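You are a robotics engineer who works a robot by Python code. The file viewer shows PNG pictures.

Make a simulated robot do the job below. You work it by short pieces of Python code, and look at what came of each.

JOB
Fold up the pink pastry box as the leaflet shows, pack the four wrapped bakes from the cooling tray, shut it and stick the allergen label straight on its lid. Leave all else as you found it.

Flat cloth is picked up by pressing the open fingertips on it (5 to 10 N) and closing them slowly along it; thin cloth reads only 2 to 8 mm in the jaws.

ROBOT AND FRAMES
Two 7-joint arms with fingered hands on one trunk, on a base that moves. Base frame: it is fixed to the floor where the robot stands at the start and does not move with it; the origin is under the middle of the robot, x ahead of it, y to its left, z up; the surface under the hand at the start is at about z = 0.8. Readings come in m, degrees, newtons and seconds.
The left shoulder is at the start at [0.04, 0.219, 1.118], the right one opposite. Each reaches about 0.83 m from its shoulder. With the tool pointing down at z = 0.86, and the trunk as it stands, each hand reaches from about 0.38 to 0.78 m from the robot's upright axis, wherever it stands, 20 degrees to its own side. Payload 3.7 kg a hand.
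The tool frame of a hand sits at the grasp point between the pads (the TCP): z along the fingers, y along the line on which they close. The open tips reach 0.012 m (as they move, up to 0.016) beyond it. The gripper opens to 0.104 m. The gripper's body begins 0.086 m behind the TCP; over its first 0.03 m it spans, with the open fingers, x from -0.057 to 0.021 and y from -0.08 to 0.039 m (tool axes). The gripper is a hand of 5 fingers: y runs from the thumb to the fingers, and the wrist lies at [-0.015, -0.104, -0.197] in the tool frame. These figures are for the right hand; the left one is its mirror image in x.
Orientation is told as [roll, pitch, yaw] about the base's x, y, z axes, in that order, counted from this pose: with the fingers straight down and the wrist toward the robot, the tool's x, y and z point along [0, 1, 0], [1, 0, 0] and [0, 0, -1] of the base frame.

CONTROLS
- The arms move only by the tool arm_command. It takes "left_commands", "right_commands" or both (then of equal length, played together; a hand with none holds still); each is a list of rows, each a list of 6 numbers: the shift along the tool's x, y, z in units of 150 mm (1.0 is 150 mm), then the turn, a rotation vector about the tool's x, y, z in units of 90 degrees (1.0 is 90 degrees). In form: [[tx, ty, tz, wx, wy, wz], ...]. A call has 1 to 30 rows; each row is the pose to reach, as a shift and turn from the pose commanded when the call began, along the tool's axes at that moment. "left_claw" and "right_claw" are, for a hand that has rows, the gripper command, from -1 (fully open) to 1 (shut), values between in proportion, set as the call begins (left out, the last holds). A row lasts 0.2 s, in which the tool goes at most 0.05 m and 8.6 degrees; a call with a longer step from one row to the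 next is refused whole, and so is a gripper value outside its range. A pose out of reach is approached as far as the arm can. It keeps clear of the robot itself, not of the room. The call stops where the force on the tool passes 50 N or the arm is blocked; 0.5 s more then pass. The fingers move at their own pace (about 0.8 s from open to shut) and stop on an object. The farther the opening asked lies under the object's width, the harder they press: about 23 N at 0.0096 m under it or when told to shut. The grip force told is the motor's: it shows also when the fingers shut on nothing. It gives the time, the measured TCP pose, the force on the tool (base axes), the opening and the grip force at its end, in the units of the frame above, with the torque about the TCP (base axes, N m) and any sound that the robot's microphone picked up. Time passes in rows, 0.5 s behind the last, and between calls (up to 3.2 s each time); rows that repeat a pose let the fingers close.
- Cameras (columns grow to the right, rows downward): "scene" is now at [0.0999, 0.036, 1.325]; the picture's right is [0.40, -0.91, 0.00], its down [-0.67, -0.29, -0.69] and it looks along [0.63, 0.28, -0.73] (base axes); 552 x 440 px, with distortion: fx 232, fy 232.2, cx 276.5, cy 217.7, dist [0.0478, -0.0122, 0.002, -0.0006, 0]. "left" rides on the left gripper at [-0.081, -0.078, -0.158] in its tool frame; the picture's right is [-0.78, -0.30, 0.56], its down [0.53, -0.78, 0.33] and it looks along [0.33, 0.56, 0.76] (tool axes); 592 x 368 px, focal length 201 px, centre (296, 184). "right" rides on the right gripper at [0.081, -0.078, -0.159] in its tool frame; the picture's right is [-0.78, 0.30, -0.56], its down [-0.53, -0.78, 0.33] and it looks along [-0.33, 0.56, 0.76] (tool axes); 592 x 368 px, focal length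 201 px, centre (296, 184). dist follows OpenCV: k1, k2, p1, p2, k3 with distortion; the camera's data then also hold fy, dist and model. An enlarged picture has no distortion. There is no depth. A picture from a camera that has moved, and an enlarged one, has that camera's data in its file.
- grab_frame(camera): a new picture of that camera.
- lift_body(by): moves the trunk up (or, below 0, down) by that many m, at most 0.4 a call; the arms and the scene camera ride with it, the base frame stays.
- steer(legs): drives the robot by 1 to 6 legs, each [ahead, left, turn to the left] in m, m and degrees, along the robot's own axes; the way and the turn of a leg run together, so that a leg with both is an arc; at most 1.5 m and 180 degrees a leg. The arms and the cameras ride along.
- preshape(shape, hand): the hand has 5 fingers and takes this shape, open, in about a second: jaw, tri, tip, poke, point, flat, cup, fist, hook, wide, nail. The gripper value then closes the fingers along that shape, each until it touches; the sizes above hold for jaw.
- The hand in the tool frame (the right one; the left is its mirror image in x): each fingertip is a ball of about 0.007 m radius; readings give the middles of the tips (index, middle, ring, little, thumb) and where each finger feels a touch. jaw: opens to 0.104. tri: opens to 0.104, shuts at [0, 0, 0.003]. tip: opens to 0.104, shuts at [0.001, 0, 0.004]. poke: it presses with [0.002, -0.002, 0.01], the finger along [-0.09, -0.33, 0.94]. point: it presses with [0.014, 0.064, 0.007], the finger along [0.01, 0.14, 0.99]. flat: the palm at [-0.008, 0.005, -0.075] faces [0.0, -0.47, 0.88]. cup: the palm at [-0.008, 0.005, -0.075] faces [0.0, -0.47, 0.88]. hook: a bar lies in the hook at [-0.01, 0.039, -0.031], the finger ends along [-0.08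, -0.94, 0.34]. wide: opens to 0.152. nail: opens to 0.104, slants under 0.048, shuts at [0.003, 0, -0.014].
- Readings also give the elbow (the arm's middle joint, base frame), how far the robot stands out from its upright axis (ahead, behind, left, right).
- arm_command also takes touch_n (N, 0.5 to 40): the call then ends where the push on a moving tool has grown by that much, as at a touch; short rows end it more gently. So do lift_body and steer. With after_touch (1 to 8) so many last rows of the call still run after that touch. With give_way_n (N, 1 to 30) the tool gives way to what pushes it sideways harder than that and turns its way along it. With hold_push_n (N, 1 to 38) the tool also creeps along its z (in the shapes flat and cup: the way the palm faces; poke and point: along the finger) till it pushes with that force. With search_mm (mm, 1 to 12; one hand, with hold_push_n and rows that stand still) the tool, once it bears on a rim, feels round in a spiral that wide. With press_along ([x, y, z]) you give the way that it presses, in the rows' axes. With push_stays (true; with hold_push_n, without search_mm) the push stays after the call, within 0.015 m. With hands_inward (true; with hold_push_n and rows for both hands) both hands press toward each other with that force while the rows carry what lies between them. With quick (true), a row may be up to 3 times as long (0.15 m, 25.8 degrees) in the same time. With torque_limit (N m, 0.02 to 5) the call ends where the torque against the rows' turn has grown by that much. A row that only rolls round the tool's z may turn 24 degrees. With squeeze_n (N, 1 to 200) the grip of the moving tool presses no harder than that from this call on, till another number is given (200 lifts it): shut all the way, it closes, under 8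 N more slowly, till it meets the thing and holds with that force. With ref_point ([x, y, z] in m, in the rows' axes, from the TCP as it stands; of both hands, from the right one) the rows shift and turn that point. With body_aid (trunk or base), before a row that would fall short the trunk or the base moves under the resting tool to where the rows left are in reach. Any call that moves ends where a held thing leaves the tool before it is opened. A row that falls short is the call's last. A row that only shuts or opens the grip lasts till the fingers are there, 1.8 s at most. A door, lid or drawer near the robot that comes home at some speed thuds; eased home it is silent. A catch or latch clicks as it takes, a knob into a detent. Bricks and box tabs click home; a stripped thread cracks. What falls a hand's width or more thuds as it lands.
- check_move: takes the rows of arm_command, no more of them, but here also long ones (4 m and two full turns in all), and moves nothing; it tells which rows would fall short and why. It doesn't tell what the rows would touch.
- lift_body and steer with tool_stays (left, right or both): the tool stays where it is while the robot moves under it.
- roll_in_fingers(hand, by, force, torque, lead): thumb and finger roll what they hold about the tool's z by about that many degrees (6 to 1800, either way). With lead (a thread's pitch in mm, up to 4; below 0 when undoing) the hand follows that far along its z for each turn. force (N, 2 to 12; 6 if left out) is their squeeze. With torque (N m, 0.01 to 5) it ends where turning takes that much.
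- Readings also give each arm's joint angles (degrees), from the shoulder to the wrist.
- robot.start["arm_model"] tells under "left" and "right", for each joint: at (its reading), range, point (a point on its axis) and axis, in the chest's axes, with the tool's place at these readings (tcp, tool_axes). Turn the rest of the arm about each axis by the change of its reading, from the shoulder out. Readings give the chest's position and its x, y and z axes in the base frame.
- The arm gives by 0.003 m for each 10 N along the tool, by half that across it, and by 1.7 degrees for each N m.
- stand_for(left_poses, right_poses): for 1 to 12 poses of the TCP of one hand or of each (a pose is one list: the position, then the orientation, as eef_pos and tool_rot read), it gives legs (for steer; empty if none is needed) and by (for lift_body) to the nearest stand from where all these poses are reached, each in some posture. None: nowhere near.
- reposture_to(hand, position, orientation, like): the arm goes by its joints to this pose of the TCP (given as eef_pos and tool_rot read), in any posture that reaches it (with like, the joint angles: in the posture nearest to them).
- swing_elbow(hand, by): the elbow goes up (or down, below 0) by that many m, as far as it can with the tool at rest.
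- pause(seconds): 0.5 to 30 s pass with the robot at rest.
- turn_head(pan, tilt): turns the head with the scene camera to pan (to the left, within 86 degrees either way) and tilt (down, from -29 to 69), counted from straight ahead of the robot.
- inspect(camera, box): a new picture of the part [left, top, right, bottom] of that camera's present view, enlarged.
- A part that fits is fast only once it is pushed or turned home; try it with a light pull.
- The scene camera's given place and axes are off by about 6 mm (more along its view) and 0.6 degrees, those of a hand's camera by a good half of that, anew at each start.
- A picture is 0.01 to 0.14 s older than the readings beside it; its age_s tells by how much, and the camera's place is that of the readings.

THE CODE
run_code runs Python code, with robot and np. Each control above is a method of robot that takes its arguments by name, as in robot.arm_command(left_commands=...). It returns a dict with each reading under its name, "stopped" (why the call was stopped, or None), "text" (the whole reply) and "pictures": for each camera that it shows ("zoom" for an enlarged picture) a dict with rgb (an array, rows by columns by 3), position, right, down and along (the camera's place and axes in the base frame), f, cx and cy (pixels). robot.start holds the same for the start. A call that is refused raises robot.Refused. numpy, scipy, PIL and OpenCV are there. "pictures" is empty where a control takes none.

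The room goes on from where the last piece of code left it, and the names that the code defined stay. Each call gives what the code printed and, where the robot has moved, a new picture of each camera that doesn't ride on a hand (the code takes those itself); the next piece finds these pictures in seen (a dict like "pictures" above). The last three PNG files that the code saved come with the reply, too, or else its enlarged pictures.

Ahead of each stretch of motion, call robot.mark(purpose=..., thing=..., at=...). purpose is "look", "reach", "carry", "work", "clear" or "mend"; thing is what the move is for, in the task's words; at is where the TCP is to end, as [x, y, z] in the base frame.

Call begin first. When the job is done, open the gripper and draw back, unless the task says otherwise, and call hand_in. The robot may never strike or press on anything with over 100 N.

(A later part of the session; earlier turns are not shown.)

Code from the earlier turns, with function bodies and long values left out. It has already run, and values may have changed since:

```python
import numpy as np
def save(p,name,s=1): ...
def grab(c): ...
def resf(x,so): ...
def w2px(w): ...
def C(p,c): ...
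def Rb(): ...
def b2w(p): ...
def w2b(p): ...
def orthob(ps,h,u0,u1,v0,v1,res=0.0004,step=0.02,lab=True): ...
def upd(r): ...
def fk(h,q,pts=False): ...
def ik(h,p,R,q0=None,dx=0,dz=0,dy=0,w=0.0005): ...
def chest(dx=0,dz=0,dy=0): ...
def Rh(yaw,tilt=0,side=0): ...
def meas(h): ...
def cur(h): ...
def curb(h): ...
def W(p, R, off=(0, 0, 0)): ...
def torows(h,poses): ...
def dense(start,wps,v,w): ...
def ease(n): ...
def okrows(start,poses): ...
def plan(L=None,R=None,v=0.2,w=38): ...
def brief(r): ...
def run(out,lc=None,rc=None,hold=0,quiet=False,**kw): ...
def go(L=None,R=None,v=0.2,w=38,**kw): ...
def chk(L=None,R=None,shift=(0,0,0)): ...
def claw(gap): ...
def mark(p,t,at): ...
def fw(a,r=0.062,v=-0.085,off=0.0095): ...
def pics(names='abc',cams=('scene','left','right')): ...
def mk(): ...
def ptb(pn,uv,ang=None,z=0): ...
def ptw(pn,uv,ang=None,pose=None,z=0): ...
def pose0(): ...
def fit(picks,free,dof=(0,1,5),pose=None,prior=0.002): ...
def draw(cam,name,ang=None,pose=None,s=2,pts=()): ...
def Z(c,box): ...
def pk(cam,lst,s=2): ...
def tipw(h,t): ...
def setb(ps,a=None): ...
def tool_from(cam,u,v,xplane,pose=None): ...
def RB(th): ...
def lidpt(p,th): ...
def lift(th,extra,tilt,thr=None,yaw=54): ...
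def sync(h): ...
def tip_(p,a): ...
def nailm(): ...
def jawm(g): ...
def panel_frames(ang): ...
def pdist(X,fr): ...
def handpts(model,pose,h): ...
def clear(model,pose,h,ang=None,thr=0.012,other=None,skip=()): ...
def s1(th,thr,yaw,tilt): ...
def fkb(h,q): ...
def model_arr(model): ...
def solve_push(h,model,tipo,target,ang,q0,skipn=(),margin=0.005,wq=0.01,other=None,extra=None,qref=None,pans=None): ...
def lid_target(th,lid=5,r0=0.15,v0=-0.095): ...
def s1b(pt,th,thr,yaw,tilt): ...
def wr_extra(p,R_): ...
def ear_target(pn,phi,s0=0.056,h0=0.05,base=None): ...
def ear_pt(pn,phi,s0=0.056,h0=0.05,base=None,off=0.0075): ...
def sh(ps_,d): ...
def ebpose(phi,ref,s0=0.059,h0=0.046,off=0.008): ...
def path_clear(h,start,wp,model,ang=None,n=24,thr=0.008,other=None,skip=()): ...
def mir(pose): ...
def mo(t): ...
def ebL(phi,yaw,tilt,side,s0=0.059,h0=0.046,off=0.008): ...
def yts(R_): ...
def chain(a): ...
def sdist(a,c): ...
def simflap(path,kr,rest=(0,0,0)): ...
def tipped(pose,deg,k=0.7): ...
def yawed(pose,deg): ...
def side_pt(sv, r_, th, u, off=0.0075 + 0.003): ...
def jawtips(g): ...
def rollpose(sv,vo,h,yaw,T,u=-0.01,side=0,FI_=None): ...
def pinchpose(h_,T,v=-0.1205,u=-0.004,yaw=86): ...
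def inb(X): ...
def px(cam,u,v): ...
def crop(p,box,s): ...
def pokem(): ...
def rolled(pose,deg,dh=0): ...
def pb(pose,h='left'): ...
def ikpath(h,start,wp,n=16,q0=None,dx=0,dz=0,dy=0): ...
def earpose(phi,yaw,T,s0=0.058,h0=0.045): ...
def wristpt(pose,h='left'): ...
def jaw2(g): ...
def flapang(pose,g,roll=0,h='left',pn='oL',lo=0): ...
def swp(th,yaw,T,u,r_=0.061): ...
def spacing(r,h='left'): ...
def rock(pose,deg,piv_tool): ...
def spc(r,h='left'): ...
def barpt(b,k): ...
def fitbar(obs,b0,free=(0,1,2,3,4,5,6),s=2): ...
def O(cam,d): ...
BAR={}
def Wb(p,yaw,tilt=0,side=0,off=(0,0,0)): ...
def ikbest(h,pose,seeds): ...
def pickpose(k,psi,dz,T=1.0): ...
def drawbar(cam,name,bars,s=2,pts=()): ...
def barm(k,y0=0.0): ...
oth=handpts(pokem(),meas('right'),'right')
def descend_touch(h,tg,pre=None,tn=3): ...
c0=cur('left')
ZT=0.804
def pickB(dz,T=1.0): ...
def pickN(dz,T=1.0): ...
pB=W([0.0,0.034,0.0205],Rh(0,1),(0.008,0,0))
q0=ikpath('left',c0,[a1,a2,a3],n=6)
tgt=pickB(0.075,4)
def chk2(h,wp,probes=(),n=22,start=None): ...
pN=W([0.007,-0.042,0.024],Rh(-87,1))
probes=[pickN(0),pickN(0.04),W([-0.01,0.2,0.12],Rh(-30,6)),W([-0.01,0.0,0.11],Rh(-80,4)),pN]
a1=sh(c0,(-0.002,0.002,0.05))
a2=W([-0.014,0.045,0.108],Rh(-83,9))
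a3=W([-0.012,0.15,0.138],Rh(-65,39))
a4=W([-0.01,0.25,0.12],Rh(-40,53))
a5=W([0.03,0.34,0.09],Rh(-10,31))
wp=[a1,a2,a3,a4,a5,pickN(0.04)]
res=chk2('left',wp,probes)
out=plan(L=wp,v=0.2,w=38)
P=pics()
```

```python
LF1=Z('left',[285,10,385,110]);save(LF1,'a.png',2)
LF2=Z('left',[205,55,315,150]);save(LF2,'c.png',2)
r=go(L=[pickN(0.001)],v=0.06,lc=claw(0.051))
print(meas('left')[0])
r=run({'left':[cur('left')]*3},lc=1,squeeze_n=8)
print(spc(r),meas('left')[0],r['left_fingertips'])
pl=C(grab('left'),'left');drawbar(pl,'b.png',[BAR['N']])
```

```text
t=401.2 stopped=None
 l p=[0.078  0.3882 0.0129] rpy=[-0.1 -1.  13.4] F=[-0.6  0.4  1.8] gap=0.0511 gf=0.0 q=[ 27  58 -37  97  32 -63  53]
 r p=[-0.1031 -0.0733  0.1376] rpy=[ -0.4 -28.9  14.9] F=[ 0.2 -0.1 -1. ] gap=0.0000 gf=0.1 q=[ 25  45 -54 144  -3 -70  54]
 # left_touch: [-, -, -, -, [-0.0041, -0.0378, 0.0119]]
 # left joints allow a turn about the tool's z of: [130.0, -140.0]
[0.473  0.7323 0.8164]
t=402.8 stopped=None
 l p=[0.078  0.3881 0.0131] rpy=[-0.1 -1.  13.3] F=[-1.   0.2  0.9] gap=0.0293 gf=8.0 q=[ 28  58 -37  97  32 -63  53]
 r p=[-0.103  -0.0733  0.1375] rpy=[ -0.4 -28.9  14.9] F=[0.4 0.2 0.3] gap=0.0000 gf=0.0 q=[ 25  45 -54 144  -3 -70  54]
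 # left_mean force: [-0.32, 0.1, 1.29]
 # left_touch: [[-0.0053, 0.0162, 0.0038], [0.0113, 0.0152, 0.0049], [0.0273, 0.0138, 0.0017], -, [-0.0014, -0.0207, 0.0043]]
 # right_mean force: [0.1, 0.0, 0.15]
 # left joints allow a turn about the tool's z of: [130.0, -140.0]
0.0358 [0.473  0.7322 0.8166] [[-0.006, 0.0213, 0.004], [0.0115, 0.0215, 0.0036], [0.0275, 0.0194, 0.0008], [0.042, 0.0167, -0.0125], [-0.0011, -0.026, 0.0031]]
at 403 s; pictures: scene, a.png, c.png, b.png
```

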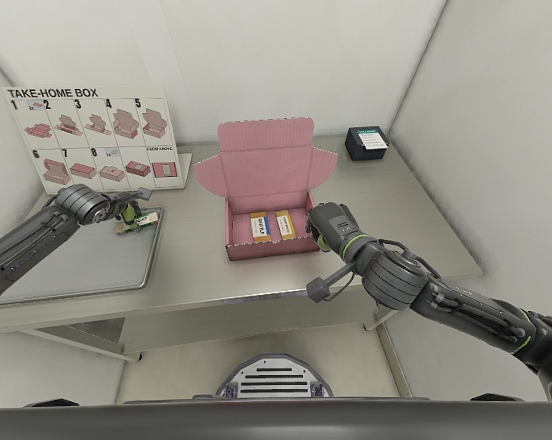

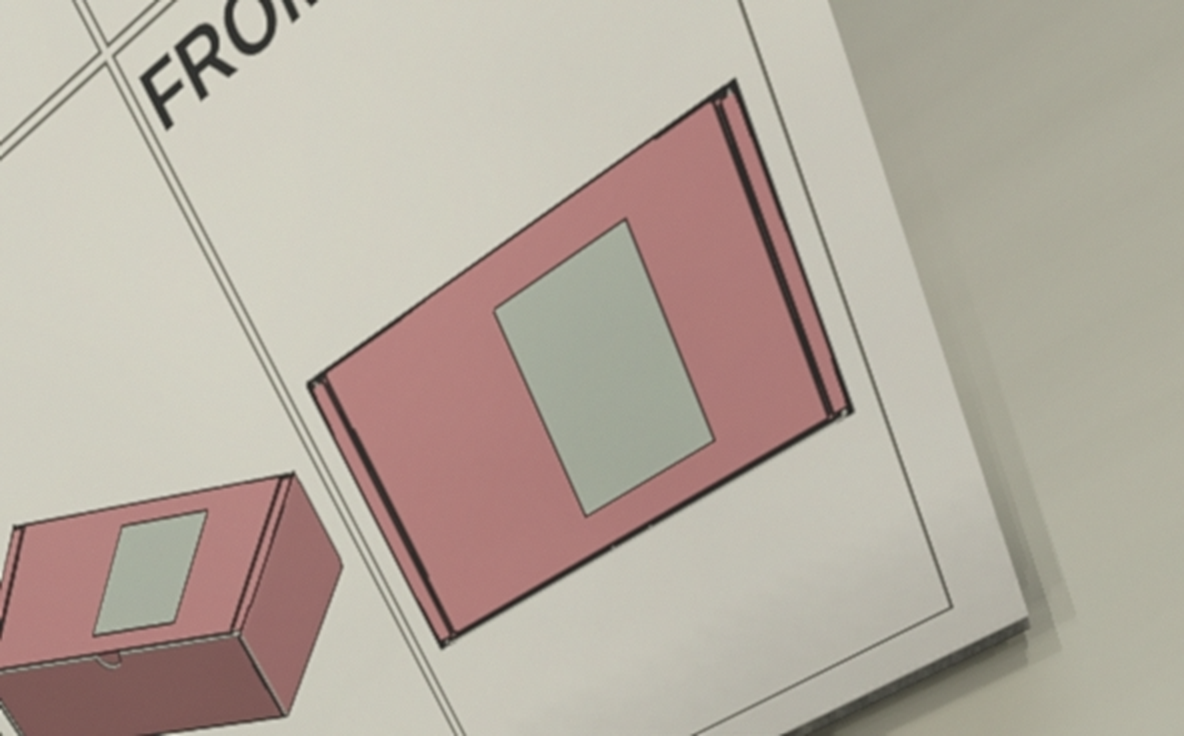

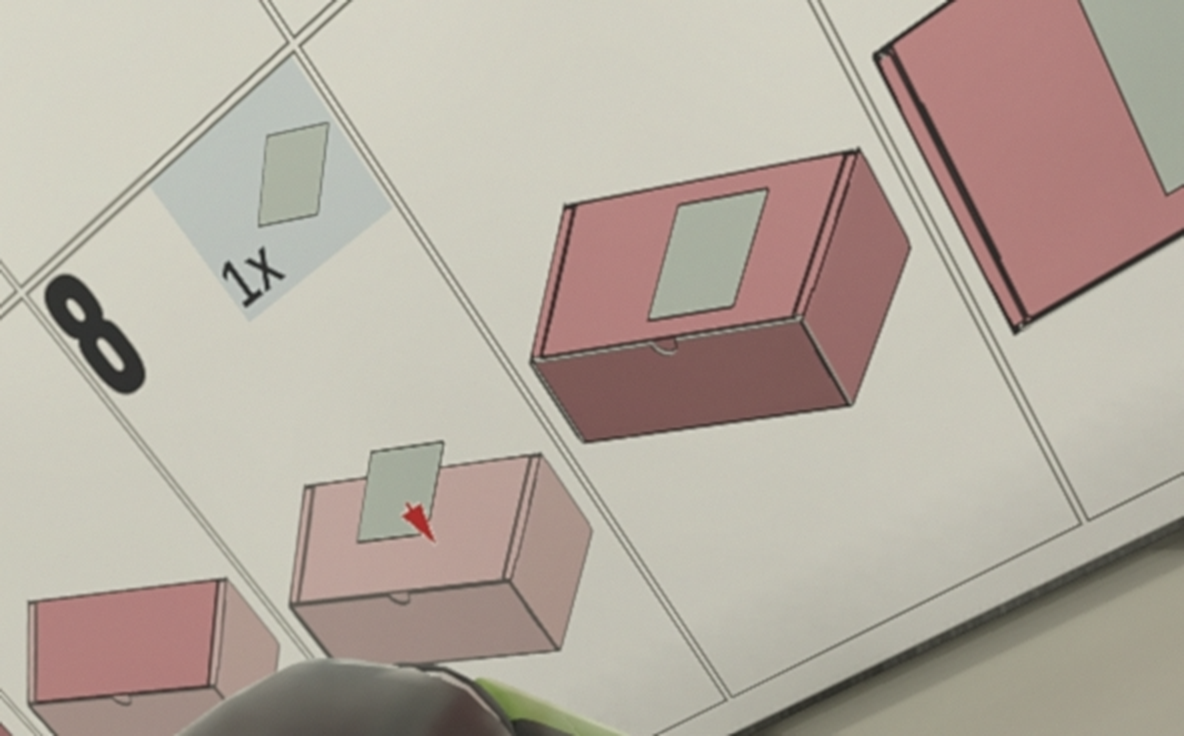

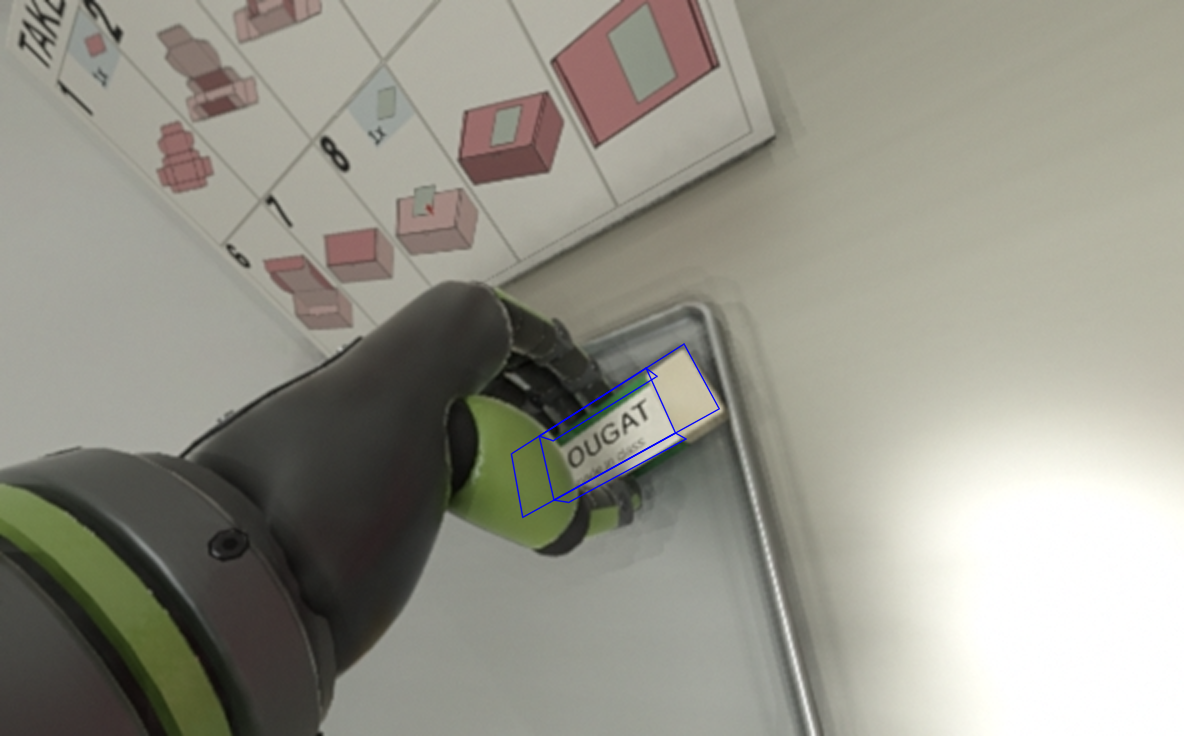

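```python
sync('left');c0=cur('left')
pN=W([0.004,-0.041,0.0242],Rh(-87,1),(0,-0.003,0))
b1=sh(c0,(-0.003,0,0.035));b2=W([0.015,0.29,0.098],Rh(-14,4));b3=W([-0.02,0.13,0.12],Rh(-55,6));b4=W([-0.006,-0.02,0.108],Rh(-83,3));b5=sh(pN,(0,0.002,0.045))
wp=[b1,b2,b3,b4,b5,sh(pN,(0,0,0.012))]
XO=0.0
path_clear('left',c0,wp,jaw2(0.036)+barm('N'),n=50,thr=0.012,other=oth,skip=('table','base'))
res=chk2('left',wp,[pN]);print(res);assert res[1].startswith('every')
mark('carry','nougat',pN[0])
r=go(L=wp,v=0.2,w=34)
if not r['stopped']:
    sync('left');r=go(L=[pN],v=0.03)
P=pics()
```

```text
0.94 [ 0.004 -0.041  0.074] {'wrist/tuck': 12}
 0.96 [ 0.004 -0.043  0.062] {'wrist/tuck': 11}
 0.98 [ 0.004 -0.044  0.05 ] {'wrist/tuck': 11}
 1.00 [ 0.004 -0.044  0.036] {'wrist/lid': 10, 'wrist/tuck': 10}
(np.float64(3.1), 'every row is in reach')
t=408.0 stopped=None
 l p=[ 0.0083 -0.0449  0.035 ] rpy=[ -0.1  -1.1 -87.1] F=[ 0.1  0.3 -1.4] gap=0.0298 gf=7.9 q=[ 54  16 -60  78  72 -65 -33]
 r p=[-0.1033 -0.0745  0.1372] rpy=[ -0.4 -29.   14.9] F=[ 0.2 -0.3  0.1] gap=0.0000 gf=0.2 q=[ 25  45 -54 144  -2 -70  54]
 # left_touch: [[-0.0057, 0.0161, 0.0033], [0.0103, 0.0147, 0.0043], [0.0268, 0.0141, 0.0008], -, [0.0006, -0.0199, 0.003]]
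 # left joints allow a turn about the tool's z of: [60.0, -80.0]
t=408.7 stopped=None
 l p=[ 0.0066 -0.0442  0.0264] rpy=[ -0.   -0.6 -87.1] F=[-0.5  0.5  2.2] gap=0.0295 gf=7.8 q=[ 53  15 -60  77  71 -65 -33]
 r p=[-0.1035 -0.0744  0.1374] rpy=[ -0.4 -29.   14.9] F=[-0.8 -0.7  0.3] gap=0.0000 gf=0.1 q=[ 25  45 -54 144  -2 -70  54]
 # left_touch: [[-0.0056, 0.0164, 0.0035], [0.0106, 0.0152, 0.0042], [0.027, 0.0141, 0.0013], -, [0.0002, -0.0211, 0.0029]]
 # left joints allow a turn about the tool's z of: [60.0, -80.0]
at 409 s; pictures: scene, a.png, b.png, c.png
```

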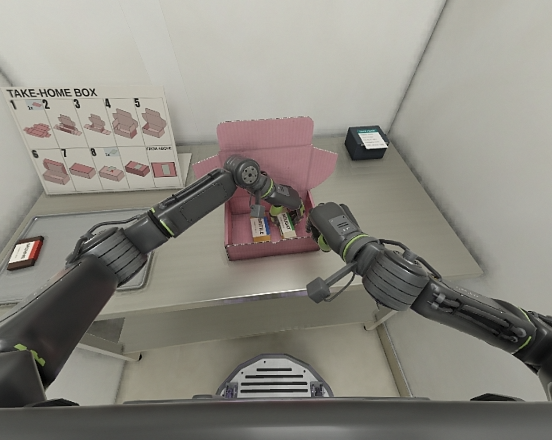

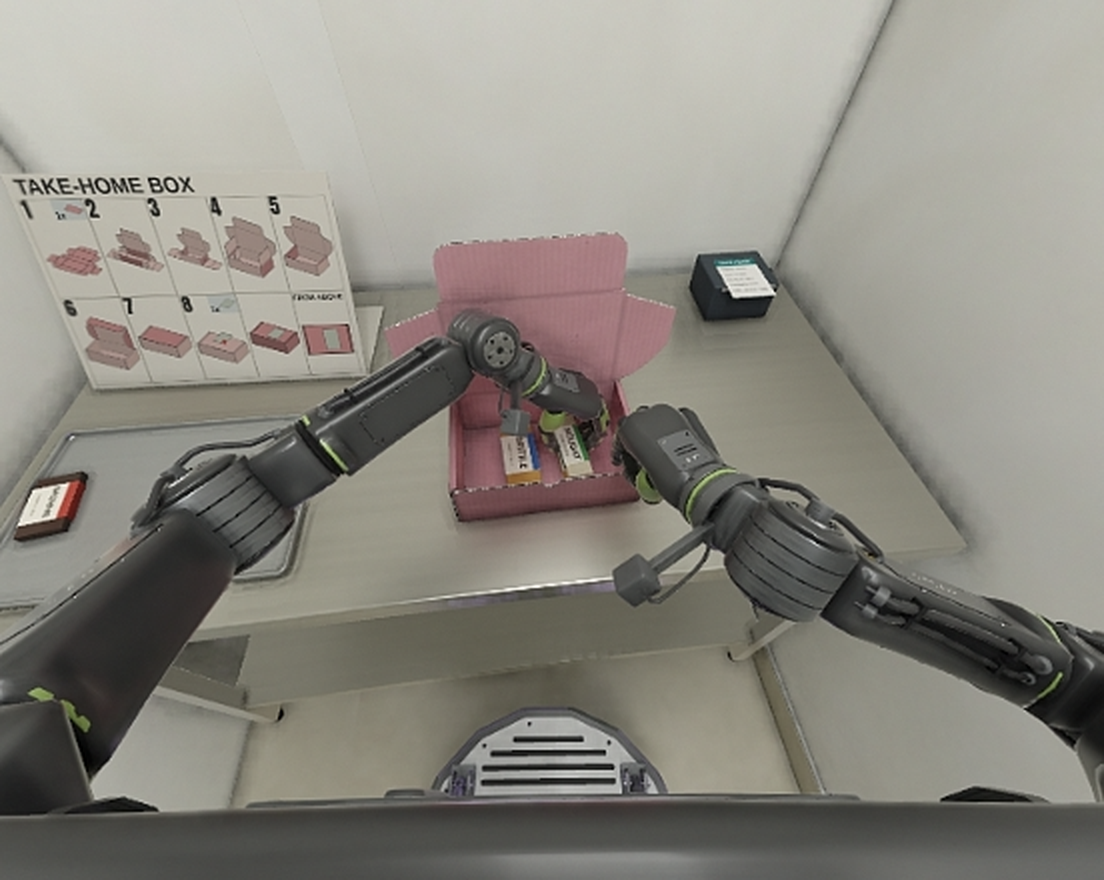

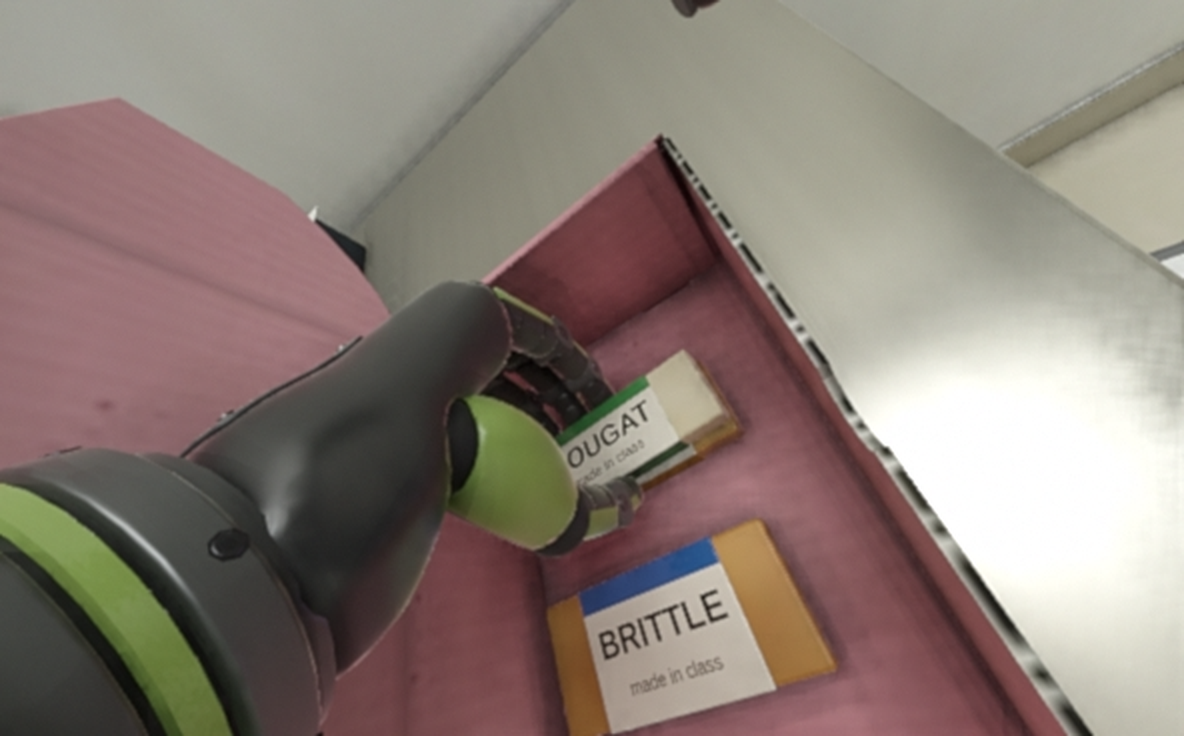

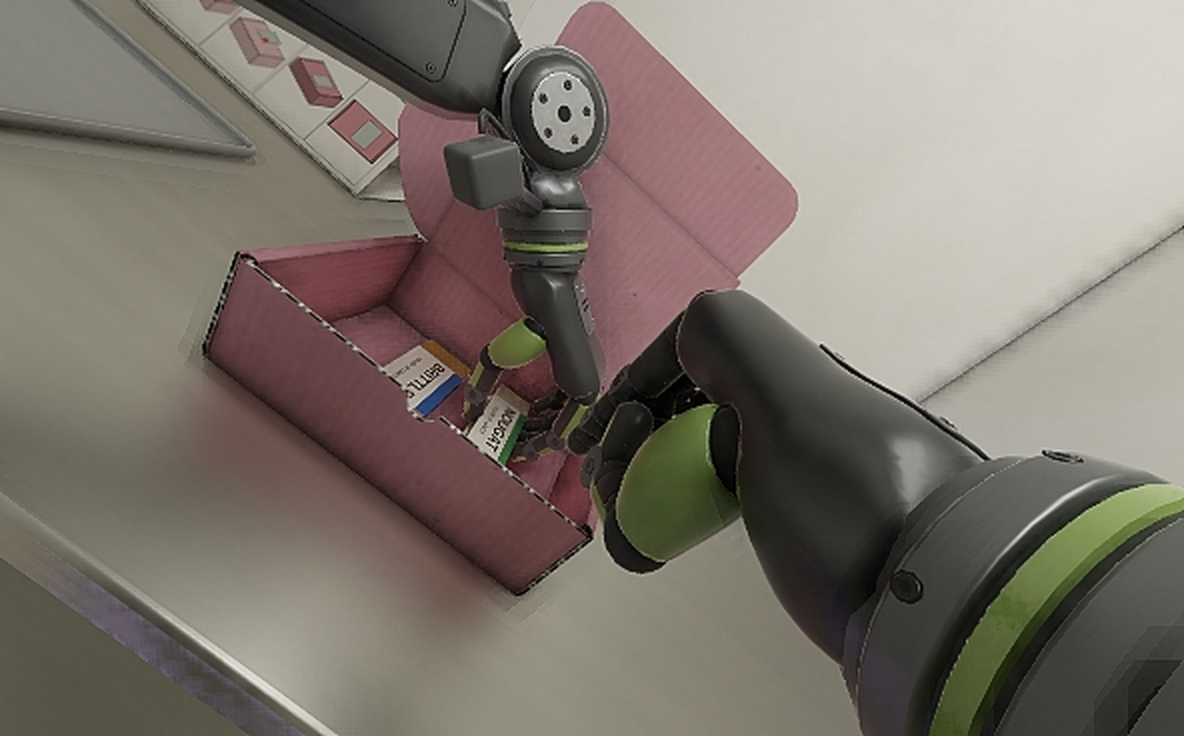

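```python
sync('left');c0=cur('left')
a1=sh(c0,(-0.003,0.003,0.045));a2=W([-0.008,-0.015,0.104],Rh(-83,4));a3=W([-0.025,0.16,0.115],Rh(-55,7));a4=W([-0.015,0.44,0.095],Rh(-14,6))
wp=[a1,a2,a3,a4,pickB(0.045)]
path_clear('left',c0,wp,jaw2(0.056),n=50,thr=0.01,other=oth,skip=('table','base'))
res=chk2('left',wp,[pickB(0),pickB(0.04),W([-0.01,0.3,0.12],Rh(2,10)),W([-0.01,0.05,0.115],Rh(0,10)),pB]);print(res);assert res[1].startswith('every')
mark('reach','brownie',pickB(0)[0])
out=plan(L=wp,v=0.23,w=38);out['left']=[sh(c0,(0,0,0.001))]+out['left']
n=len(out['left']);print(n)
r=run(out,lc=claw(0.056))
print(sync('left'))
P=pics();drawbar(P['l'],'b.png',[BAR[k] for k in 'B'])
z2=Z('left',[255,180,385,300]);drawbar(z2,'c.png',[BAR['B']])
```

```text
0.00 [ 0.004 -0.044  0.024] {'wrist/lid': 10}
(np.float64(3.7), 'every row is in reach')
19
t=413.6 stopped=None
 l p=[0.0129 0.635  0.0546] rpy=[ 0.1 -1.   8.1] F=[-0.2  0.5  0. ] gap=0.0546 gf=0.0 q=[ 14  91 -40  78  94 -27   4]
 r p=[-0.1032 -0.074   0.1382] rpy=[ -0.5 -29.   14.9] F=[ 0.7 -0.4 -0.4] gap=0.0000 gf=0.1 q=[ 26  45 -54 144  -2 -70  54]
 # left joints allow a turn about the tool's z of: [0.0, 0.0]
[ 0.0002 -0.0013  0.0013]
at 414 s; pictures: scene, a.png, b.png, c.png
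```

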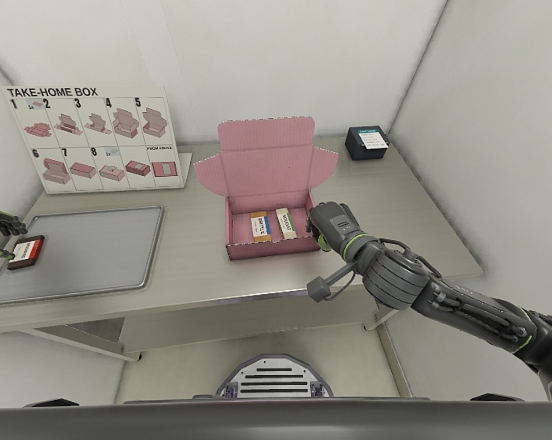

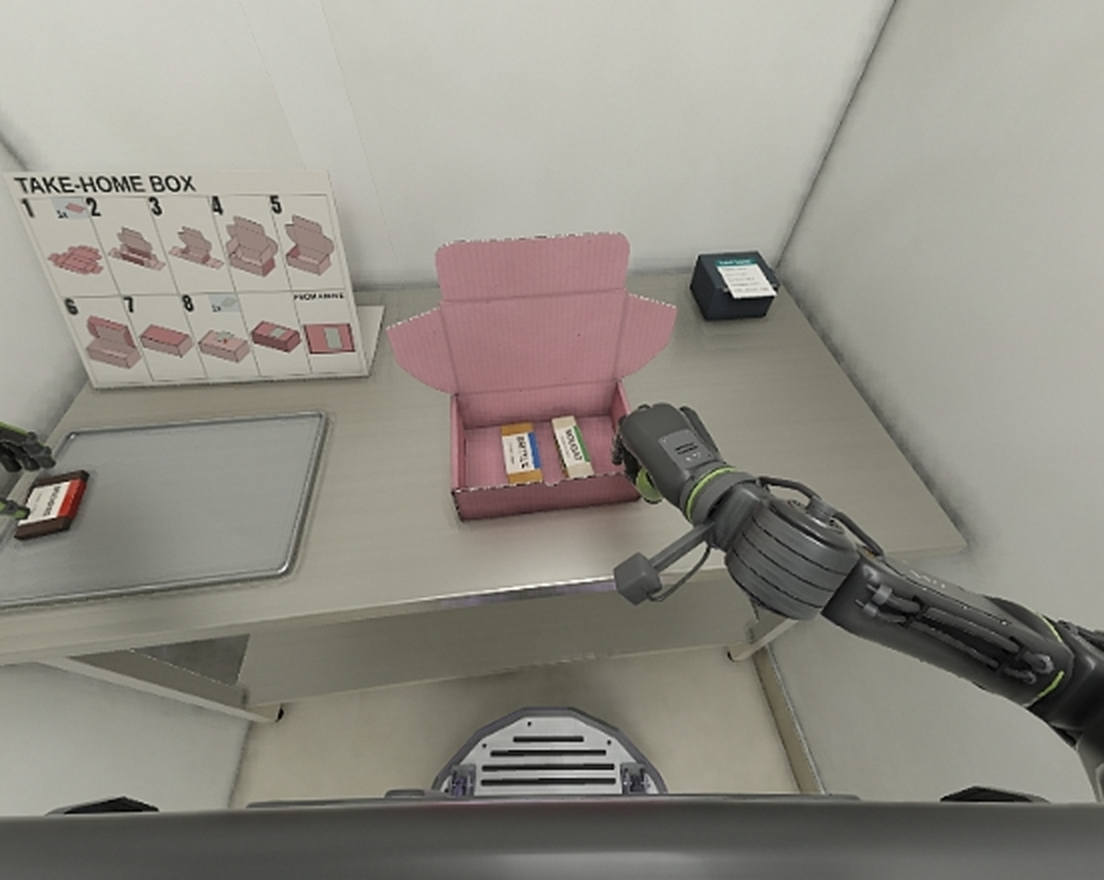

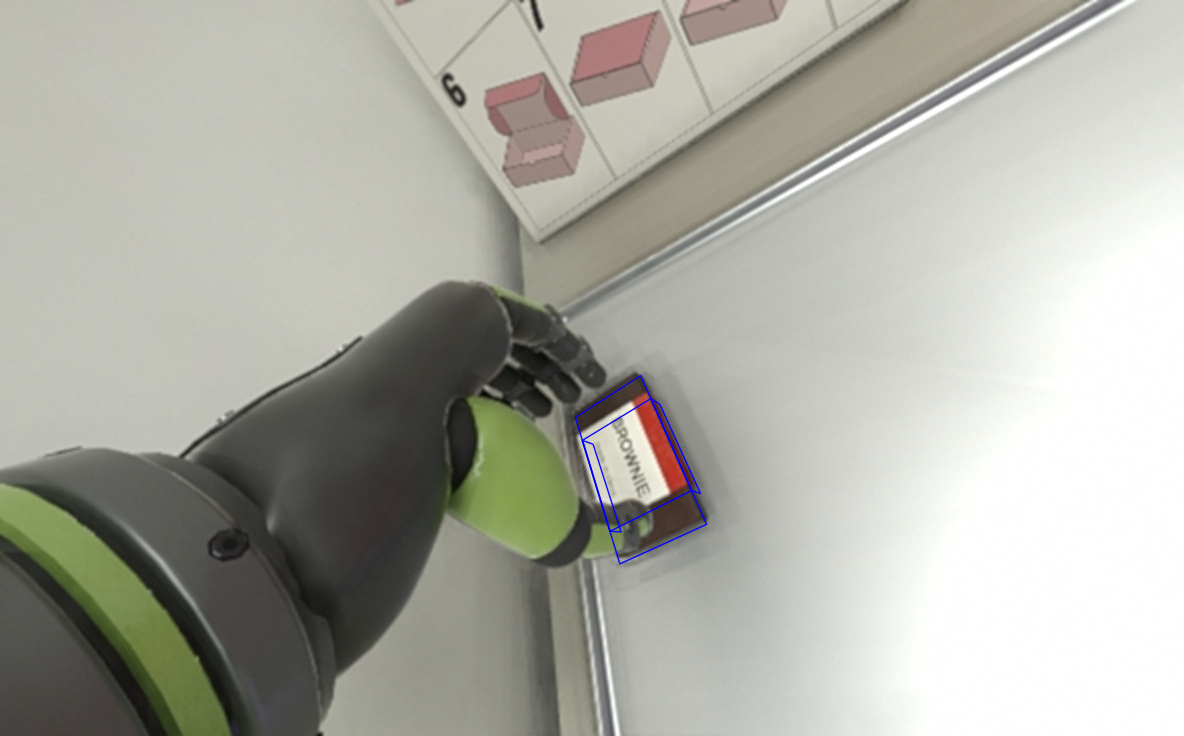

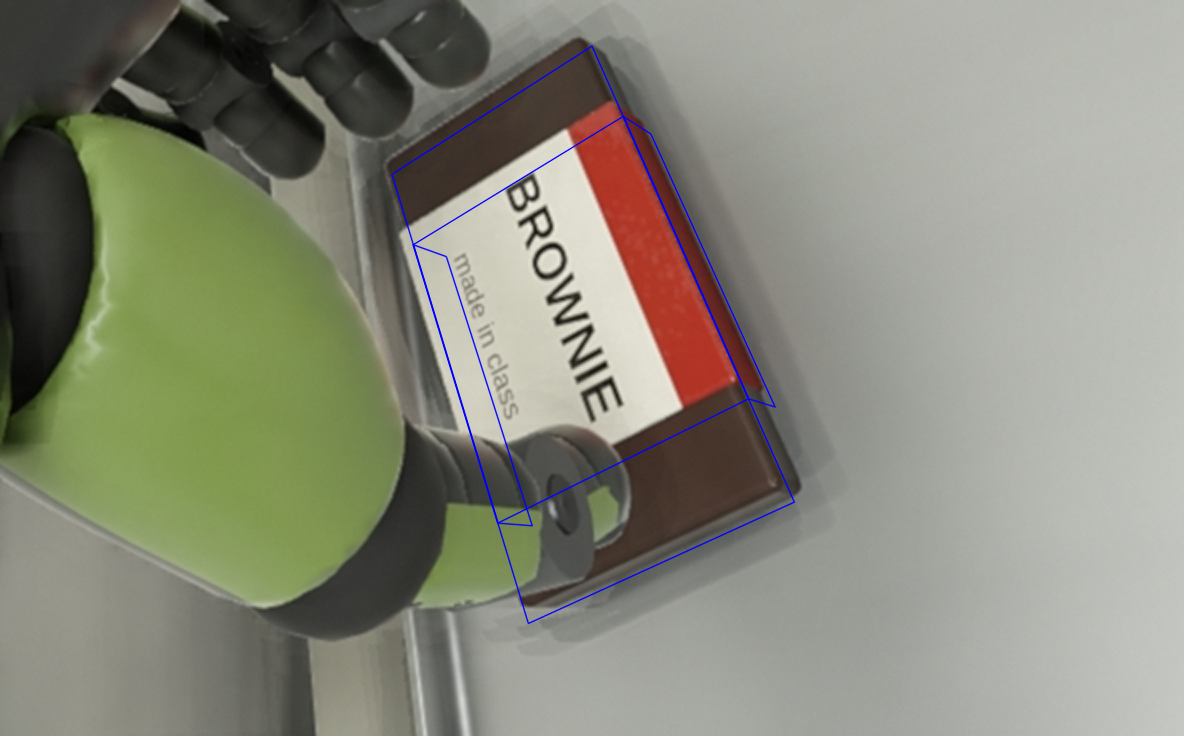

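```python
BAR['B'][7]=0.8045
BAR['B']=fitbar(O(z2,{'-s-T':(398,232),'-s+T':(612,100),'+s+T':(737,378),'-l-T':(384,162),'-l+T':(580,35),'+l+T':(781,484),'+s+0':(765,389)}),BAR['B'],(0,1,2,3,4,5))
def pickB(dz,T=1.0):
    b=BAR['B'];return Wb([b[0],b[1],ZT+0.0115+dz],b[2]-180,T,off=(0.007,0,0))
r=go(L=[pickB(0.017)],v=0.04,lc=-1)
print(r['left_fingertips']);print(sync('left'))
z2=Z('left',[235,165,385,300]);drawbar(z2,'c.png',[BAR['B']],pts=[tipw('left',t) for t in r['left_fingertips']])
p,R_=meas('left');print([(R_.T@(barpt(BAR['B'],k)-p)).round(4) for k in ('-l-T','-l+T','+l+T','+l-T')])
```

```text
[  0.3489   0.9636 203.2101   0.0446   0.028    0.0258   0.0117   0.8045] res [0.8 0.2 0.4 0.7 0.6 0.4 0.3]
t=414.9 stopped=None
 l p=[0.0198 0.6367 0.0283] rpy=[ 0.  -1.   8.7] F=[-0.2  0.1  0.4] gap=0.0978 gf=0.0 q=[ 15  86 -39  74  91 -28   2]
 r p=[-0.1032 -0.0739  0.1383] rpy=[ -0.5 -29.   14.9] F=[-0.7 -0.1  0.7] gap=0.0000 gf=0.0 q=[ 26  45 -54 144  -2 -70  54]
 # left joints allow a turn about the tool's z of: [0.0, 0.0]
[[-0.006, 0.0585, 0.0025], [0.0112, 0.0584, 0.0034], [0.028, 0.0607, -0.0002], [0.0434, 0.0573, -0.0192], [0.0006, -0.0586, 0.0025]]
[-0.0023 -0.001   0.0002]
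[array([0.0327, 0.0422, 0.0164]), array([-0.0188,  0.042 ,  0.0164]), array([-0.0185, -0.0471,  0.0148]), array([ 0.033 , -0.047 ,  0.0148])]
at 415 s; pictures: scene, c.png
```

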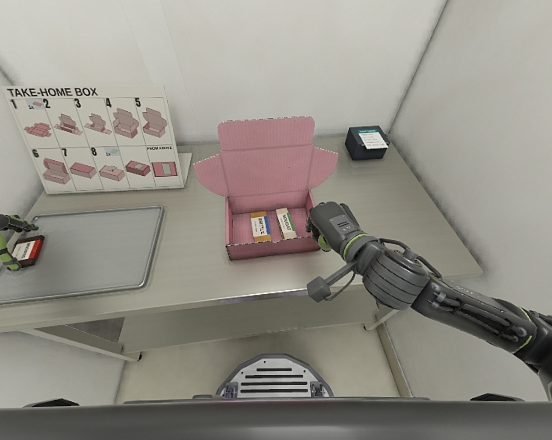

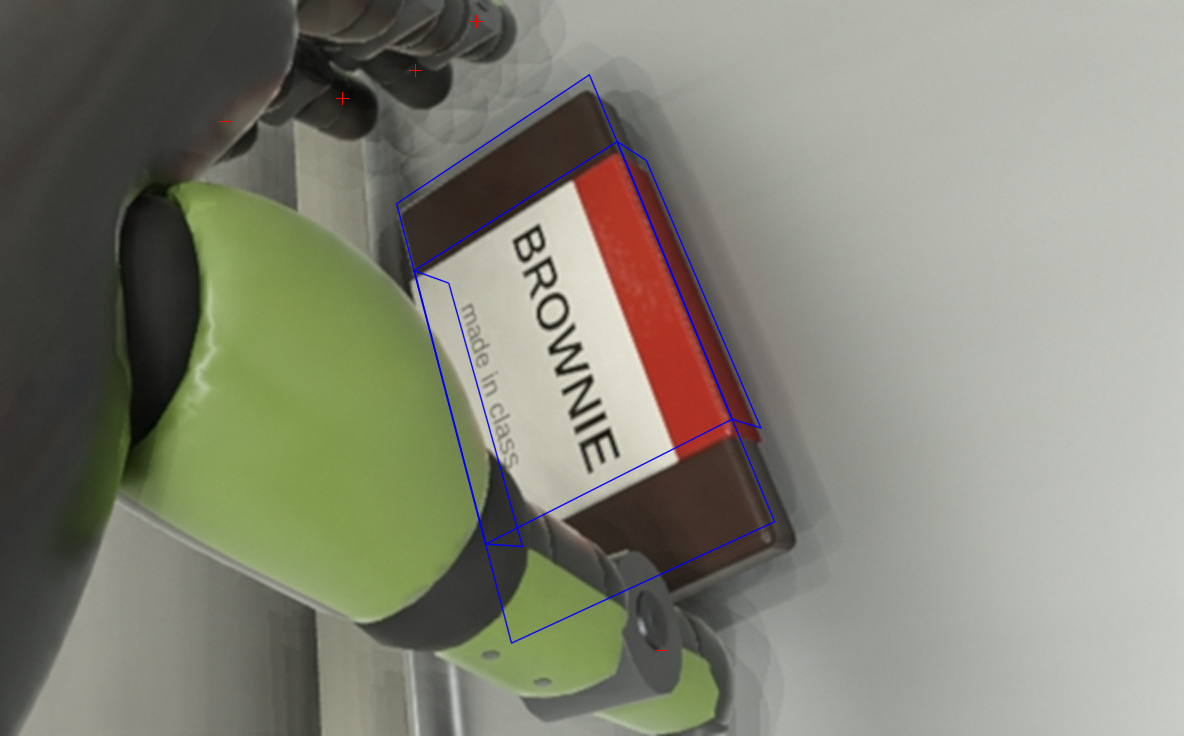

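```python
p,R_=cur('left');d=R_@np.array([-0.001,-0.0045,0]);d[2]=0
t1=(p+d+[0,0,-0.004],R_);t2=(np.array([*(p+d)[:2],0.8162]),R_)
r=go(L=[t1,t2],v=0.03)
print(meas('left')[0])
r=run({'left':[cur('left')]*4},lc=1,squeeze_n=8)
print(spc(r),meas('left')[0],r['left_fingertips'])
pl=C(grab('left'),'left');drawbar(pl,'b.png',[BAR['B']])
```

```text
t=418.0 stopped=None
 l p=[0.013  0.6341 0.012 ] rpy=[ 0.1 -1.   8.6] F=[ 0.1  0.1 -0.9] gap=0.0978 gf=0.1 q=[ 14  85 -40  74  91 -26   3]
 r p=[-0.1032 -0.0739  0.1383] rpy=[ -0.5 -29.   14.9] F=[0.4 0.8 0. ] gap=0.0000 gf=0.0 q=[ 26  45 -54 144  -2 -70  54]
 # left joints allow a turn about the tool's z of: [0.0, 0.0]
[0.3478 0.9538 0.8155]
t=419.6 stopped=None
 l p=[0.0126 0.6342 0.0124] rpy=[ 0.1 -1.   8.7] F=[ 0.3 -0.9 -0.1] gap=0.0828 gf=8.0 q=[ 13  85 -40  74  91 -25   3]
 r p=[-0.1032 -0.074   0.1382] rpy=[ -0.5 -29.   14.9] F=[-0.1 -0.1  0.4] gap=0.0000 gf=0.1 q=[ 26  45 -54 144  -2 -70  54]
 # left_mean force: [0.16, -0.25, -0.13]
 # left_touch: [[-0.006, 0.0452, 0.0008], [0.0116, 0.0461, 0.003], [0.0275, 0.0466, -0.0001], -, [-0.0006, -0.0439, 0.0024]]
 # right_mean force: [0.06, -0.3, -0.15]
 # left joints allow a turn about the tool's z of: [0.0, 0.0]
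0.0899 [0.3474 0.9538 0.8159] [[-0.0053, 0.0511, 0.0042], [0.011, 0.0513, 0.0037], [0.0282, 0.0522, -0.0007], [0.0433, 0.048, -0.0145], [-0.0009, -0.0491, 0.0034]]
at 420 s; pictures: scene, b.png
```

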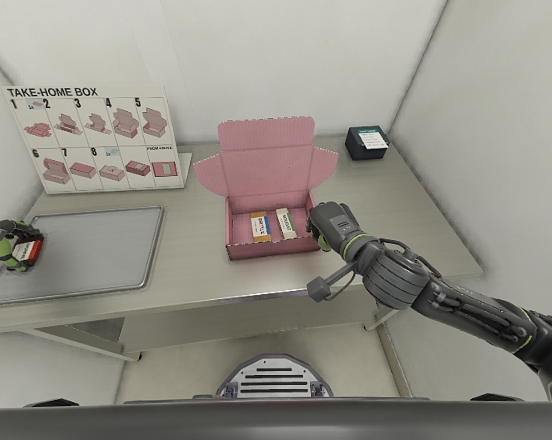

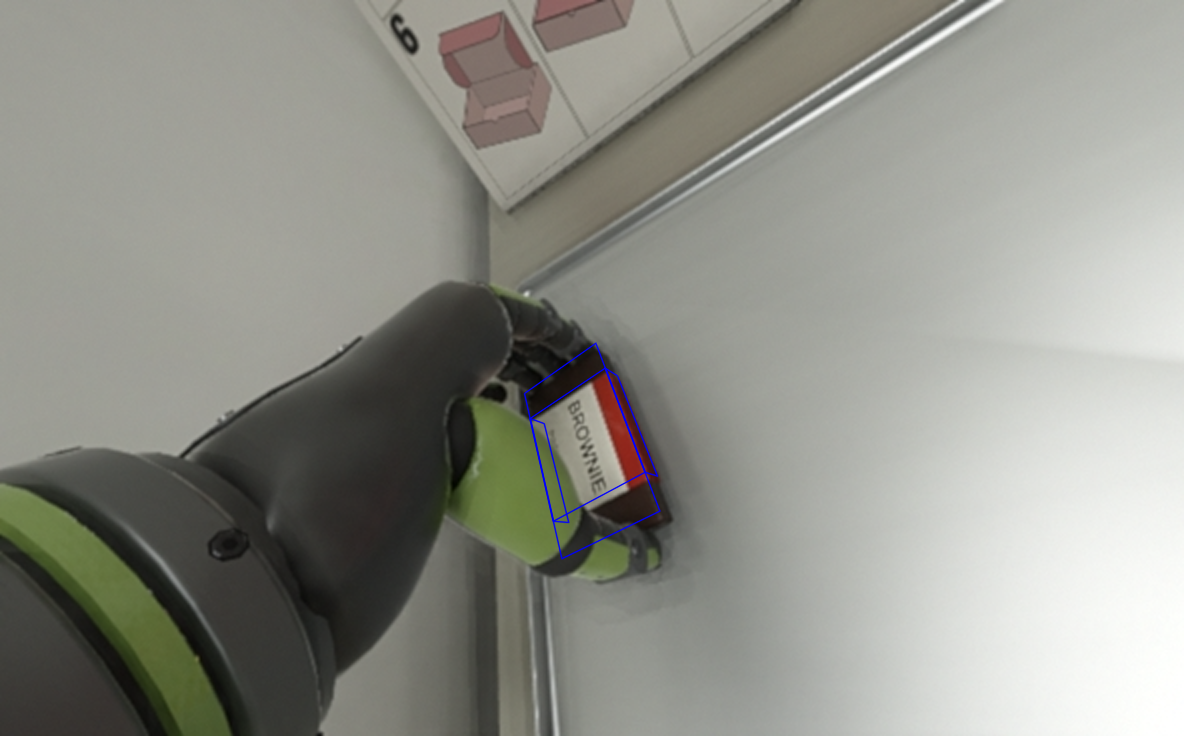

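```python
sync('left');c0=cur('left')
pB=W([-0.002,0.034,0.022],Rh(2,1),(0.007,0.001,0))
b1=sh(c0,(0,-0.004,0.035));b2=W([-0.005,0.42,0.098],Rh(6,4));b3=W([-0.012,0.17,0.122],Rh(3,7));b4=W([-0.008,0.04,0.108],Rh(2,6));b5=W([-0.005,0.028,0.066],Rh(2,2))
wp=[b1,b2,b3,b4,b5,sh(pB,(0,0,0.012))]
bm=[('bar',(-0.007+s_*0.02,-0.04,0.007),(-0.007+s_*0.02,0.04,0.007),0.005) for s_ in (-1,0,1)]
path_clear('left',c0,wp,jaw2(0.09)+bm,n=50,thr=0.010,other=oth,skip=('table','base'))
res=chk2('left',wp,[pB]);print(res);assert res[1].startswith('every')
mark('carry','brownie',pB[0])
r=go(L=wp,v=0.21,w=34)
if not r['stopped']:
    sync('left');r=go(L=[pB],v=0.03)
P=pics()
```

```text
0.86 [-0.009  0.055  0.113] {'cam/other': 26}
 0.88 [-0.009  0.045  0.11 ] {'cam/other': 20}
 0.90 [-0.008  0.039  0.107] {'cam/other': 15, 'camarm/other': 29}
 0.92 [-0.007  0.033  0.096] {'cam/other': 7, 'camarm/other': 21}
 0.94 [-0.006  0.029  0.079] {'cam/other': -3, 'camarm/other': 11}
 0.96 [-0.005  0.028  0.063] {'cam/other': -9, 'camarm/other': 5}
 0.98 [-0.004  0.027  0.049] {'cam/other': -11, 'camarm/other': 3}
 1.00 [-0.003  0.027  0.034] {'cam/other': -11, 'camarm/other': 3}
(np.float64(3.6), 'every row is in reach')
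t=424.5 stopped=None
 l p=[0.0001 0.0271 0.0362] rpy=[-0.3 -1.4  2.2] F=[-0.3  0.4 -0.9] gap=0.0829 gf=7.9 q=[ 43  16 -62 104  10 -97  71]
 r p=[-0.1026 -0.0752  0.1378] rpy=[ -0.4 -28.9  14.8] F=[-0.1  0.1 -0.4] gap=0.0000 gf=0.0 q=[ 25  45 -54 144  -3 -70  54]
 # left_touch: [[-0.0064, 0.046, 0.0013], [0.0099, 0.0458, 0.0027], [0.0279, 0.0466, -0.0001], -, [-0.0003, -0.0441, 0.0032]]
 # left joints allow a turn about the tool's z of: [230.0, -30.0]
t=425.6 stopped=None
 l p=[-0.0027  0.0275  0.0226] rpy=[-0.1 -0.8  1.7] F=[-0.2  0.6 -0.4] gap=0.0835 gf=8.2 q=[ 42  16 -63 102   9 -95  71]
 r p=[-0.1027 -0.0752  0.1378] rpy=[ -0.4 -28.9  14.8] F=[-0.4  0.2 -0.2] gap=0.0000 gf=0.0 q=[ 25  45 -54 144  -3 -70  54]
 # left_touch: [[-0.0066, 0.0464, 0.0025], [0.0107, 0.0457, 0.0033], [0.0275, 0.047, -0.0003], -, [0.0006, -0.0439, 0.0012]]
 # left joints allow a turn about the tool's z of: [220.0, -30.0]
at 426 s; pictures: scene, a.png, b.png, c.png
```

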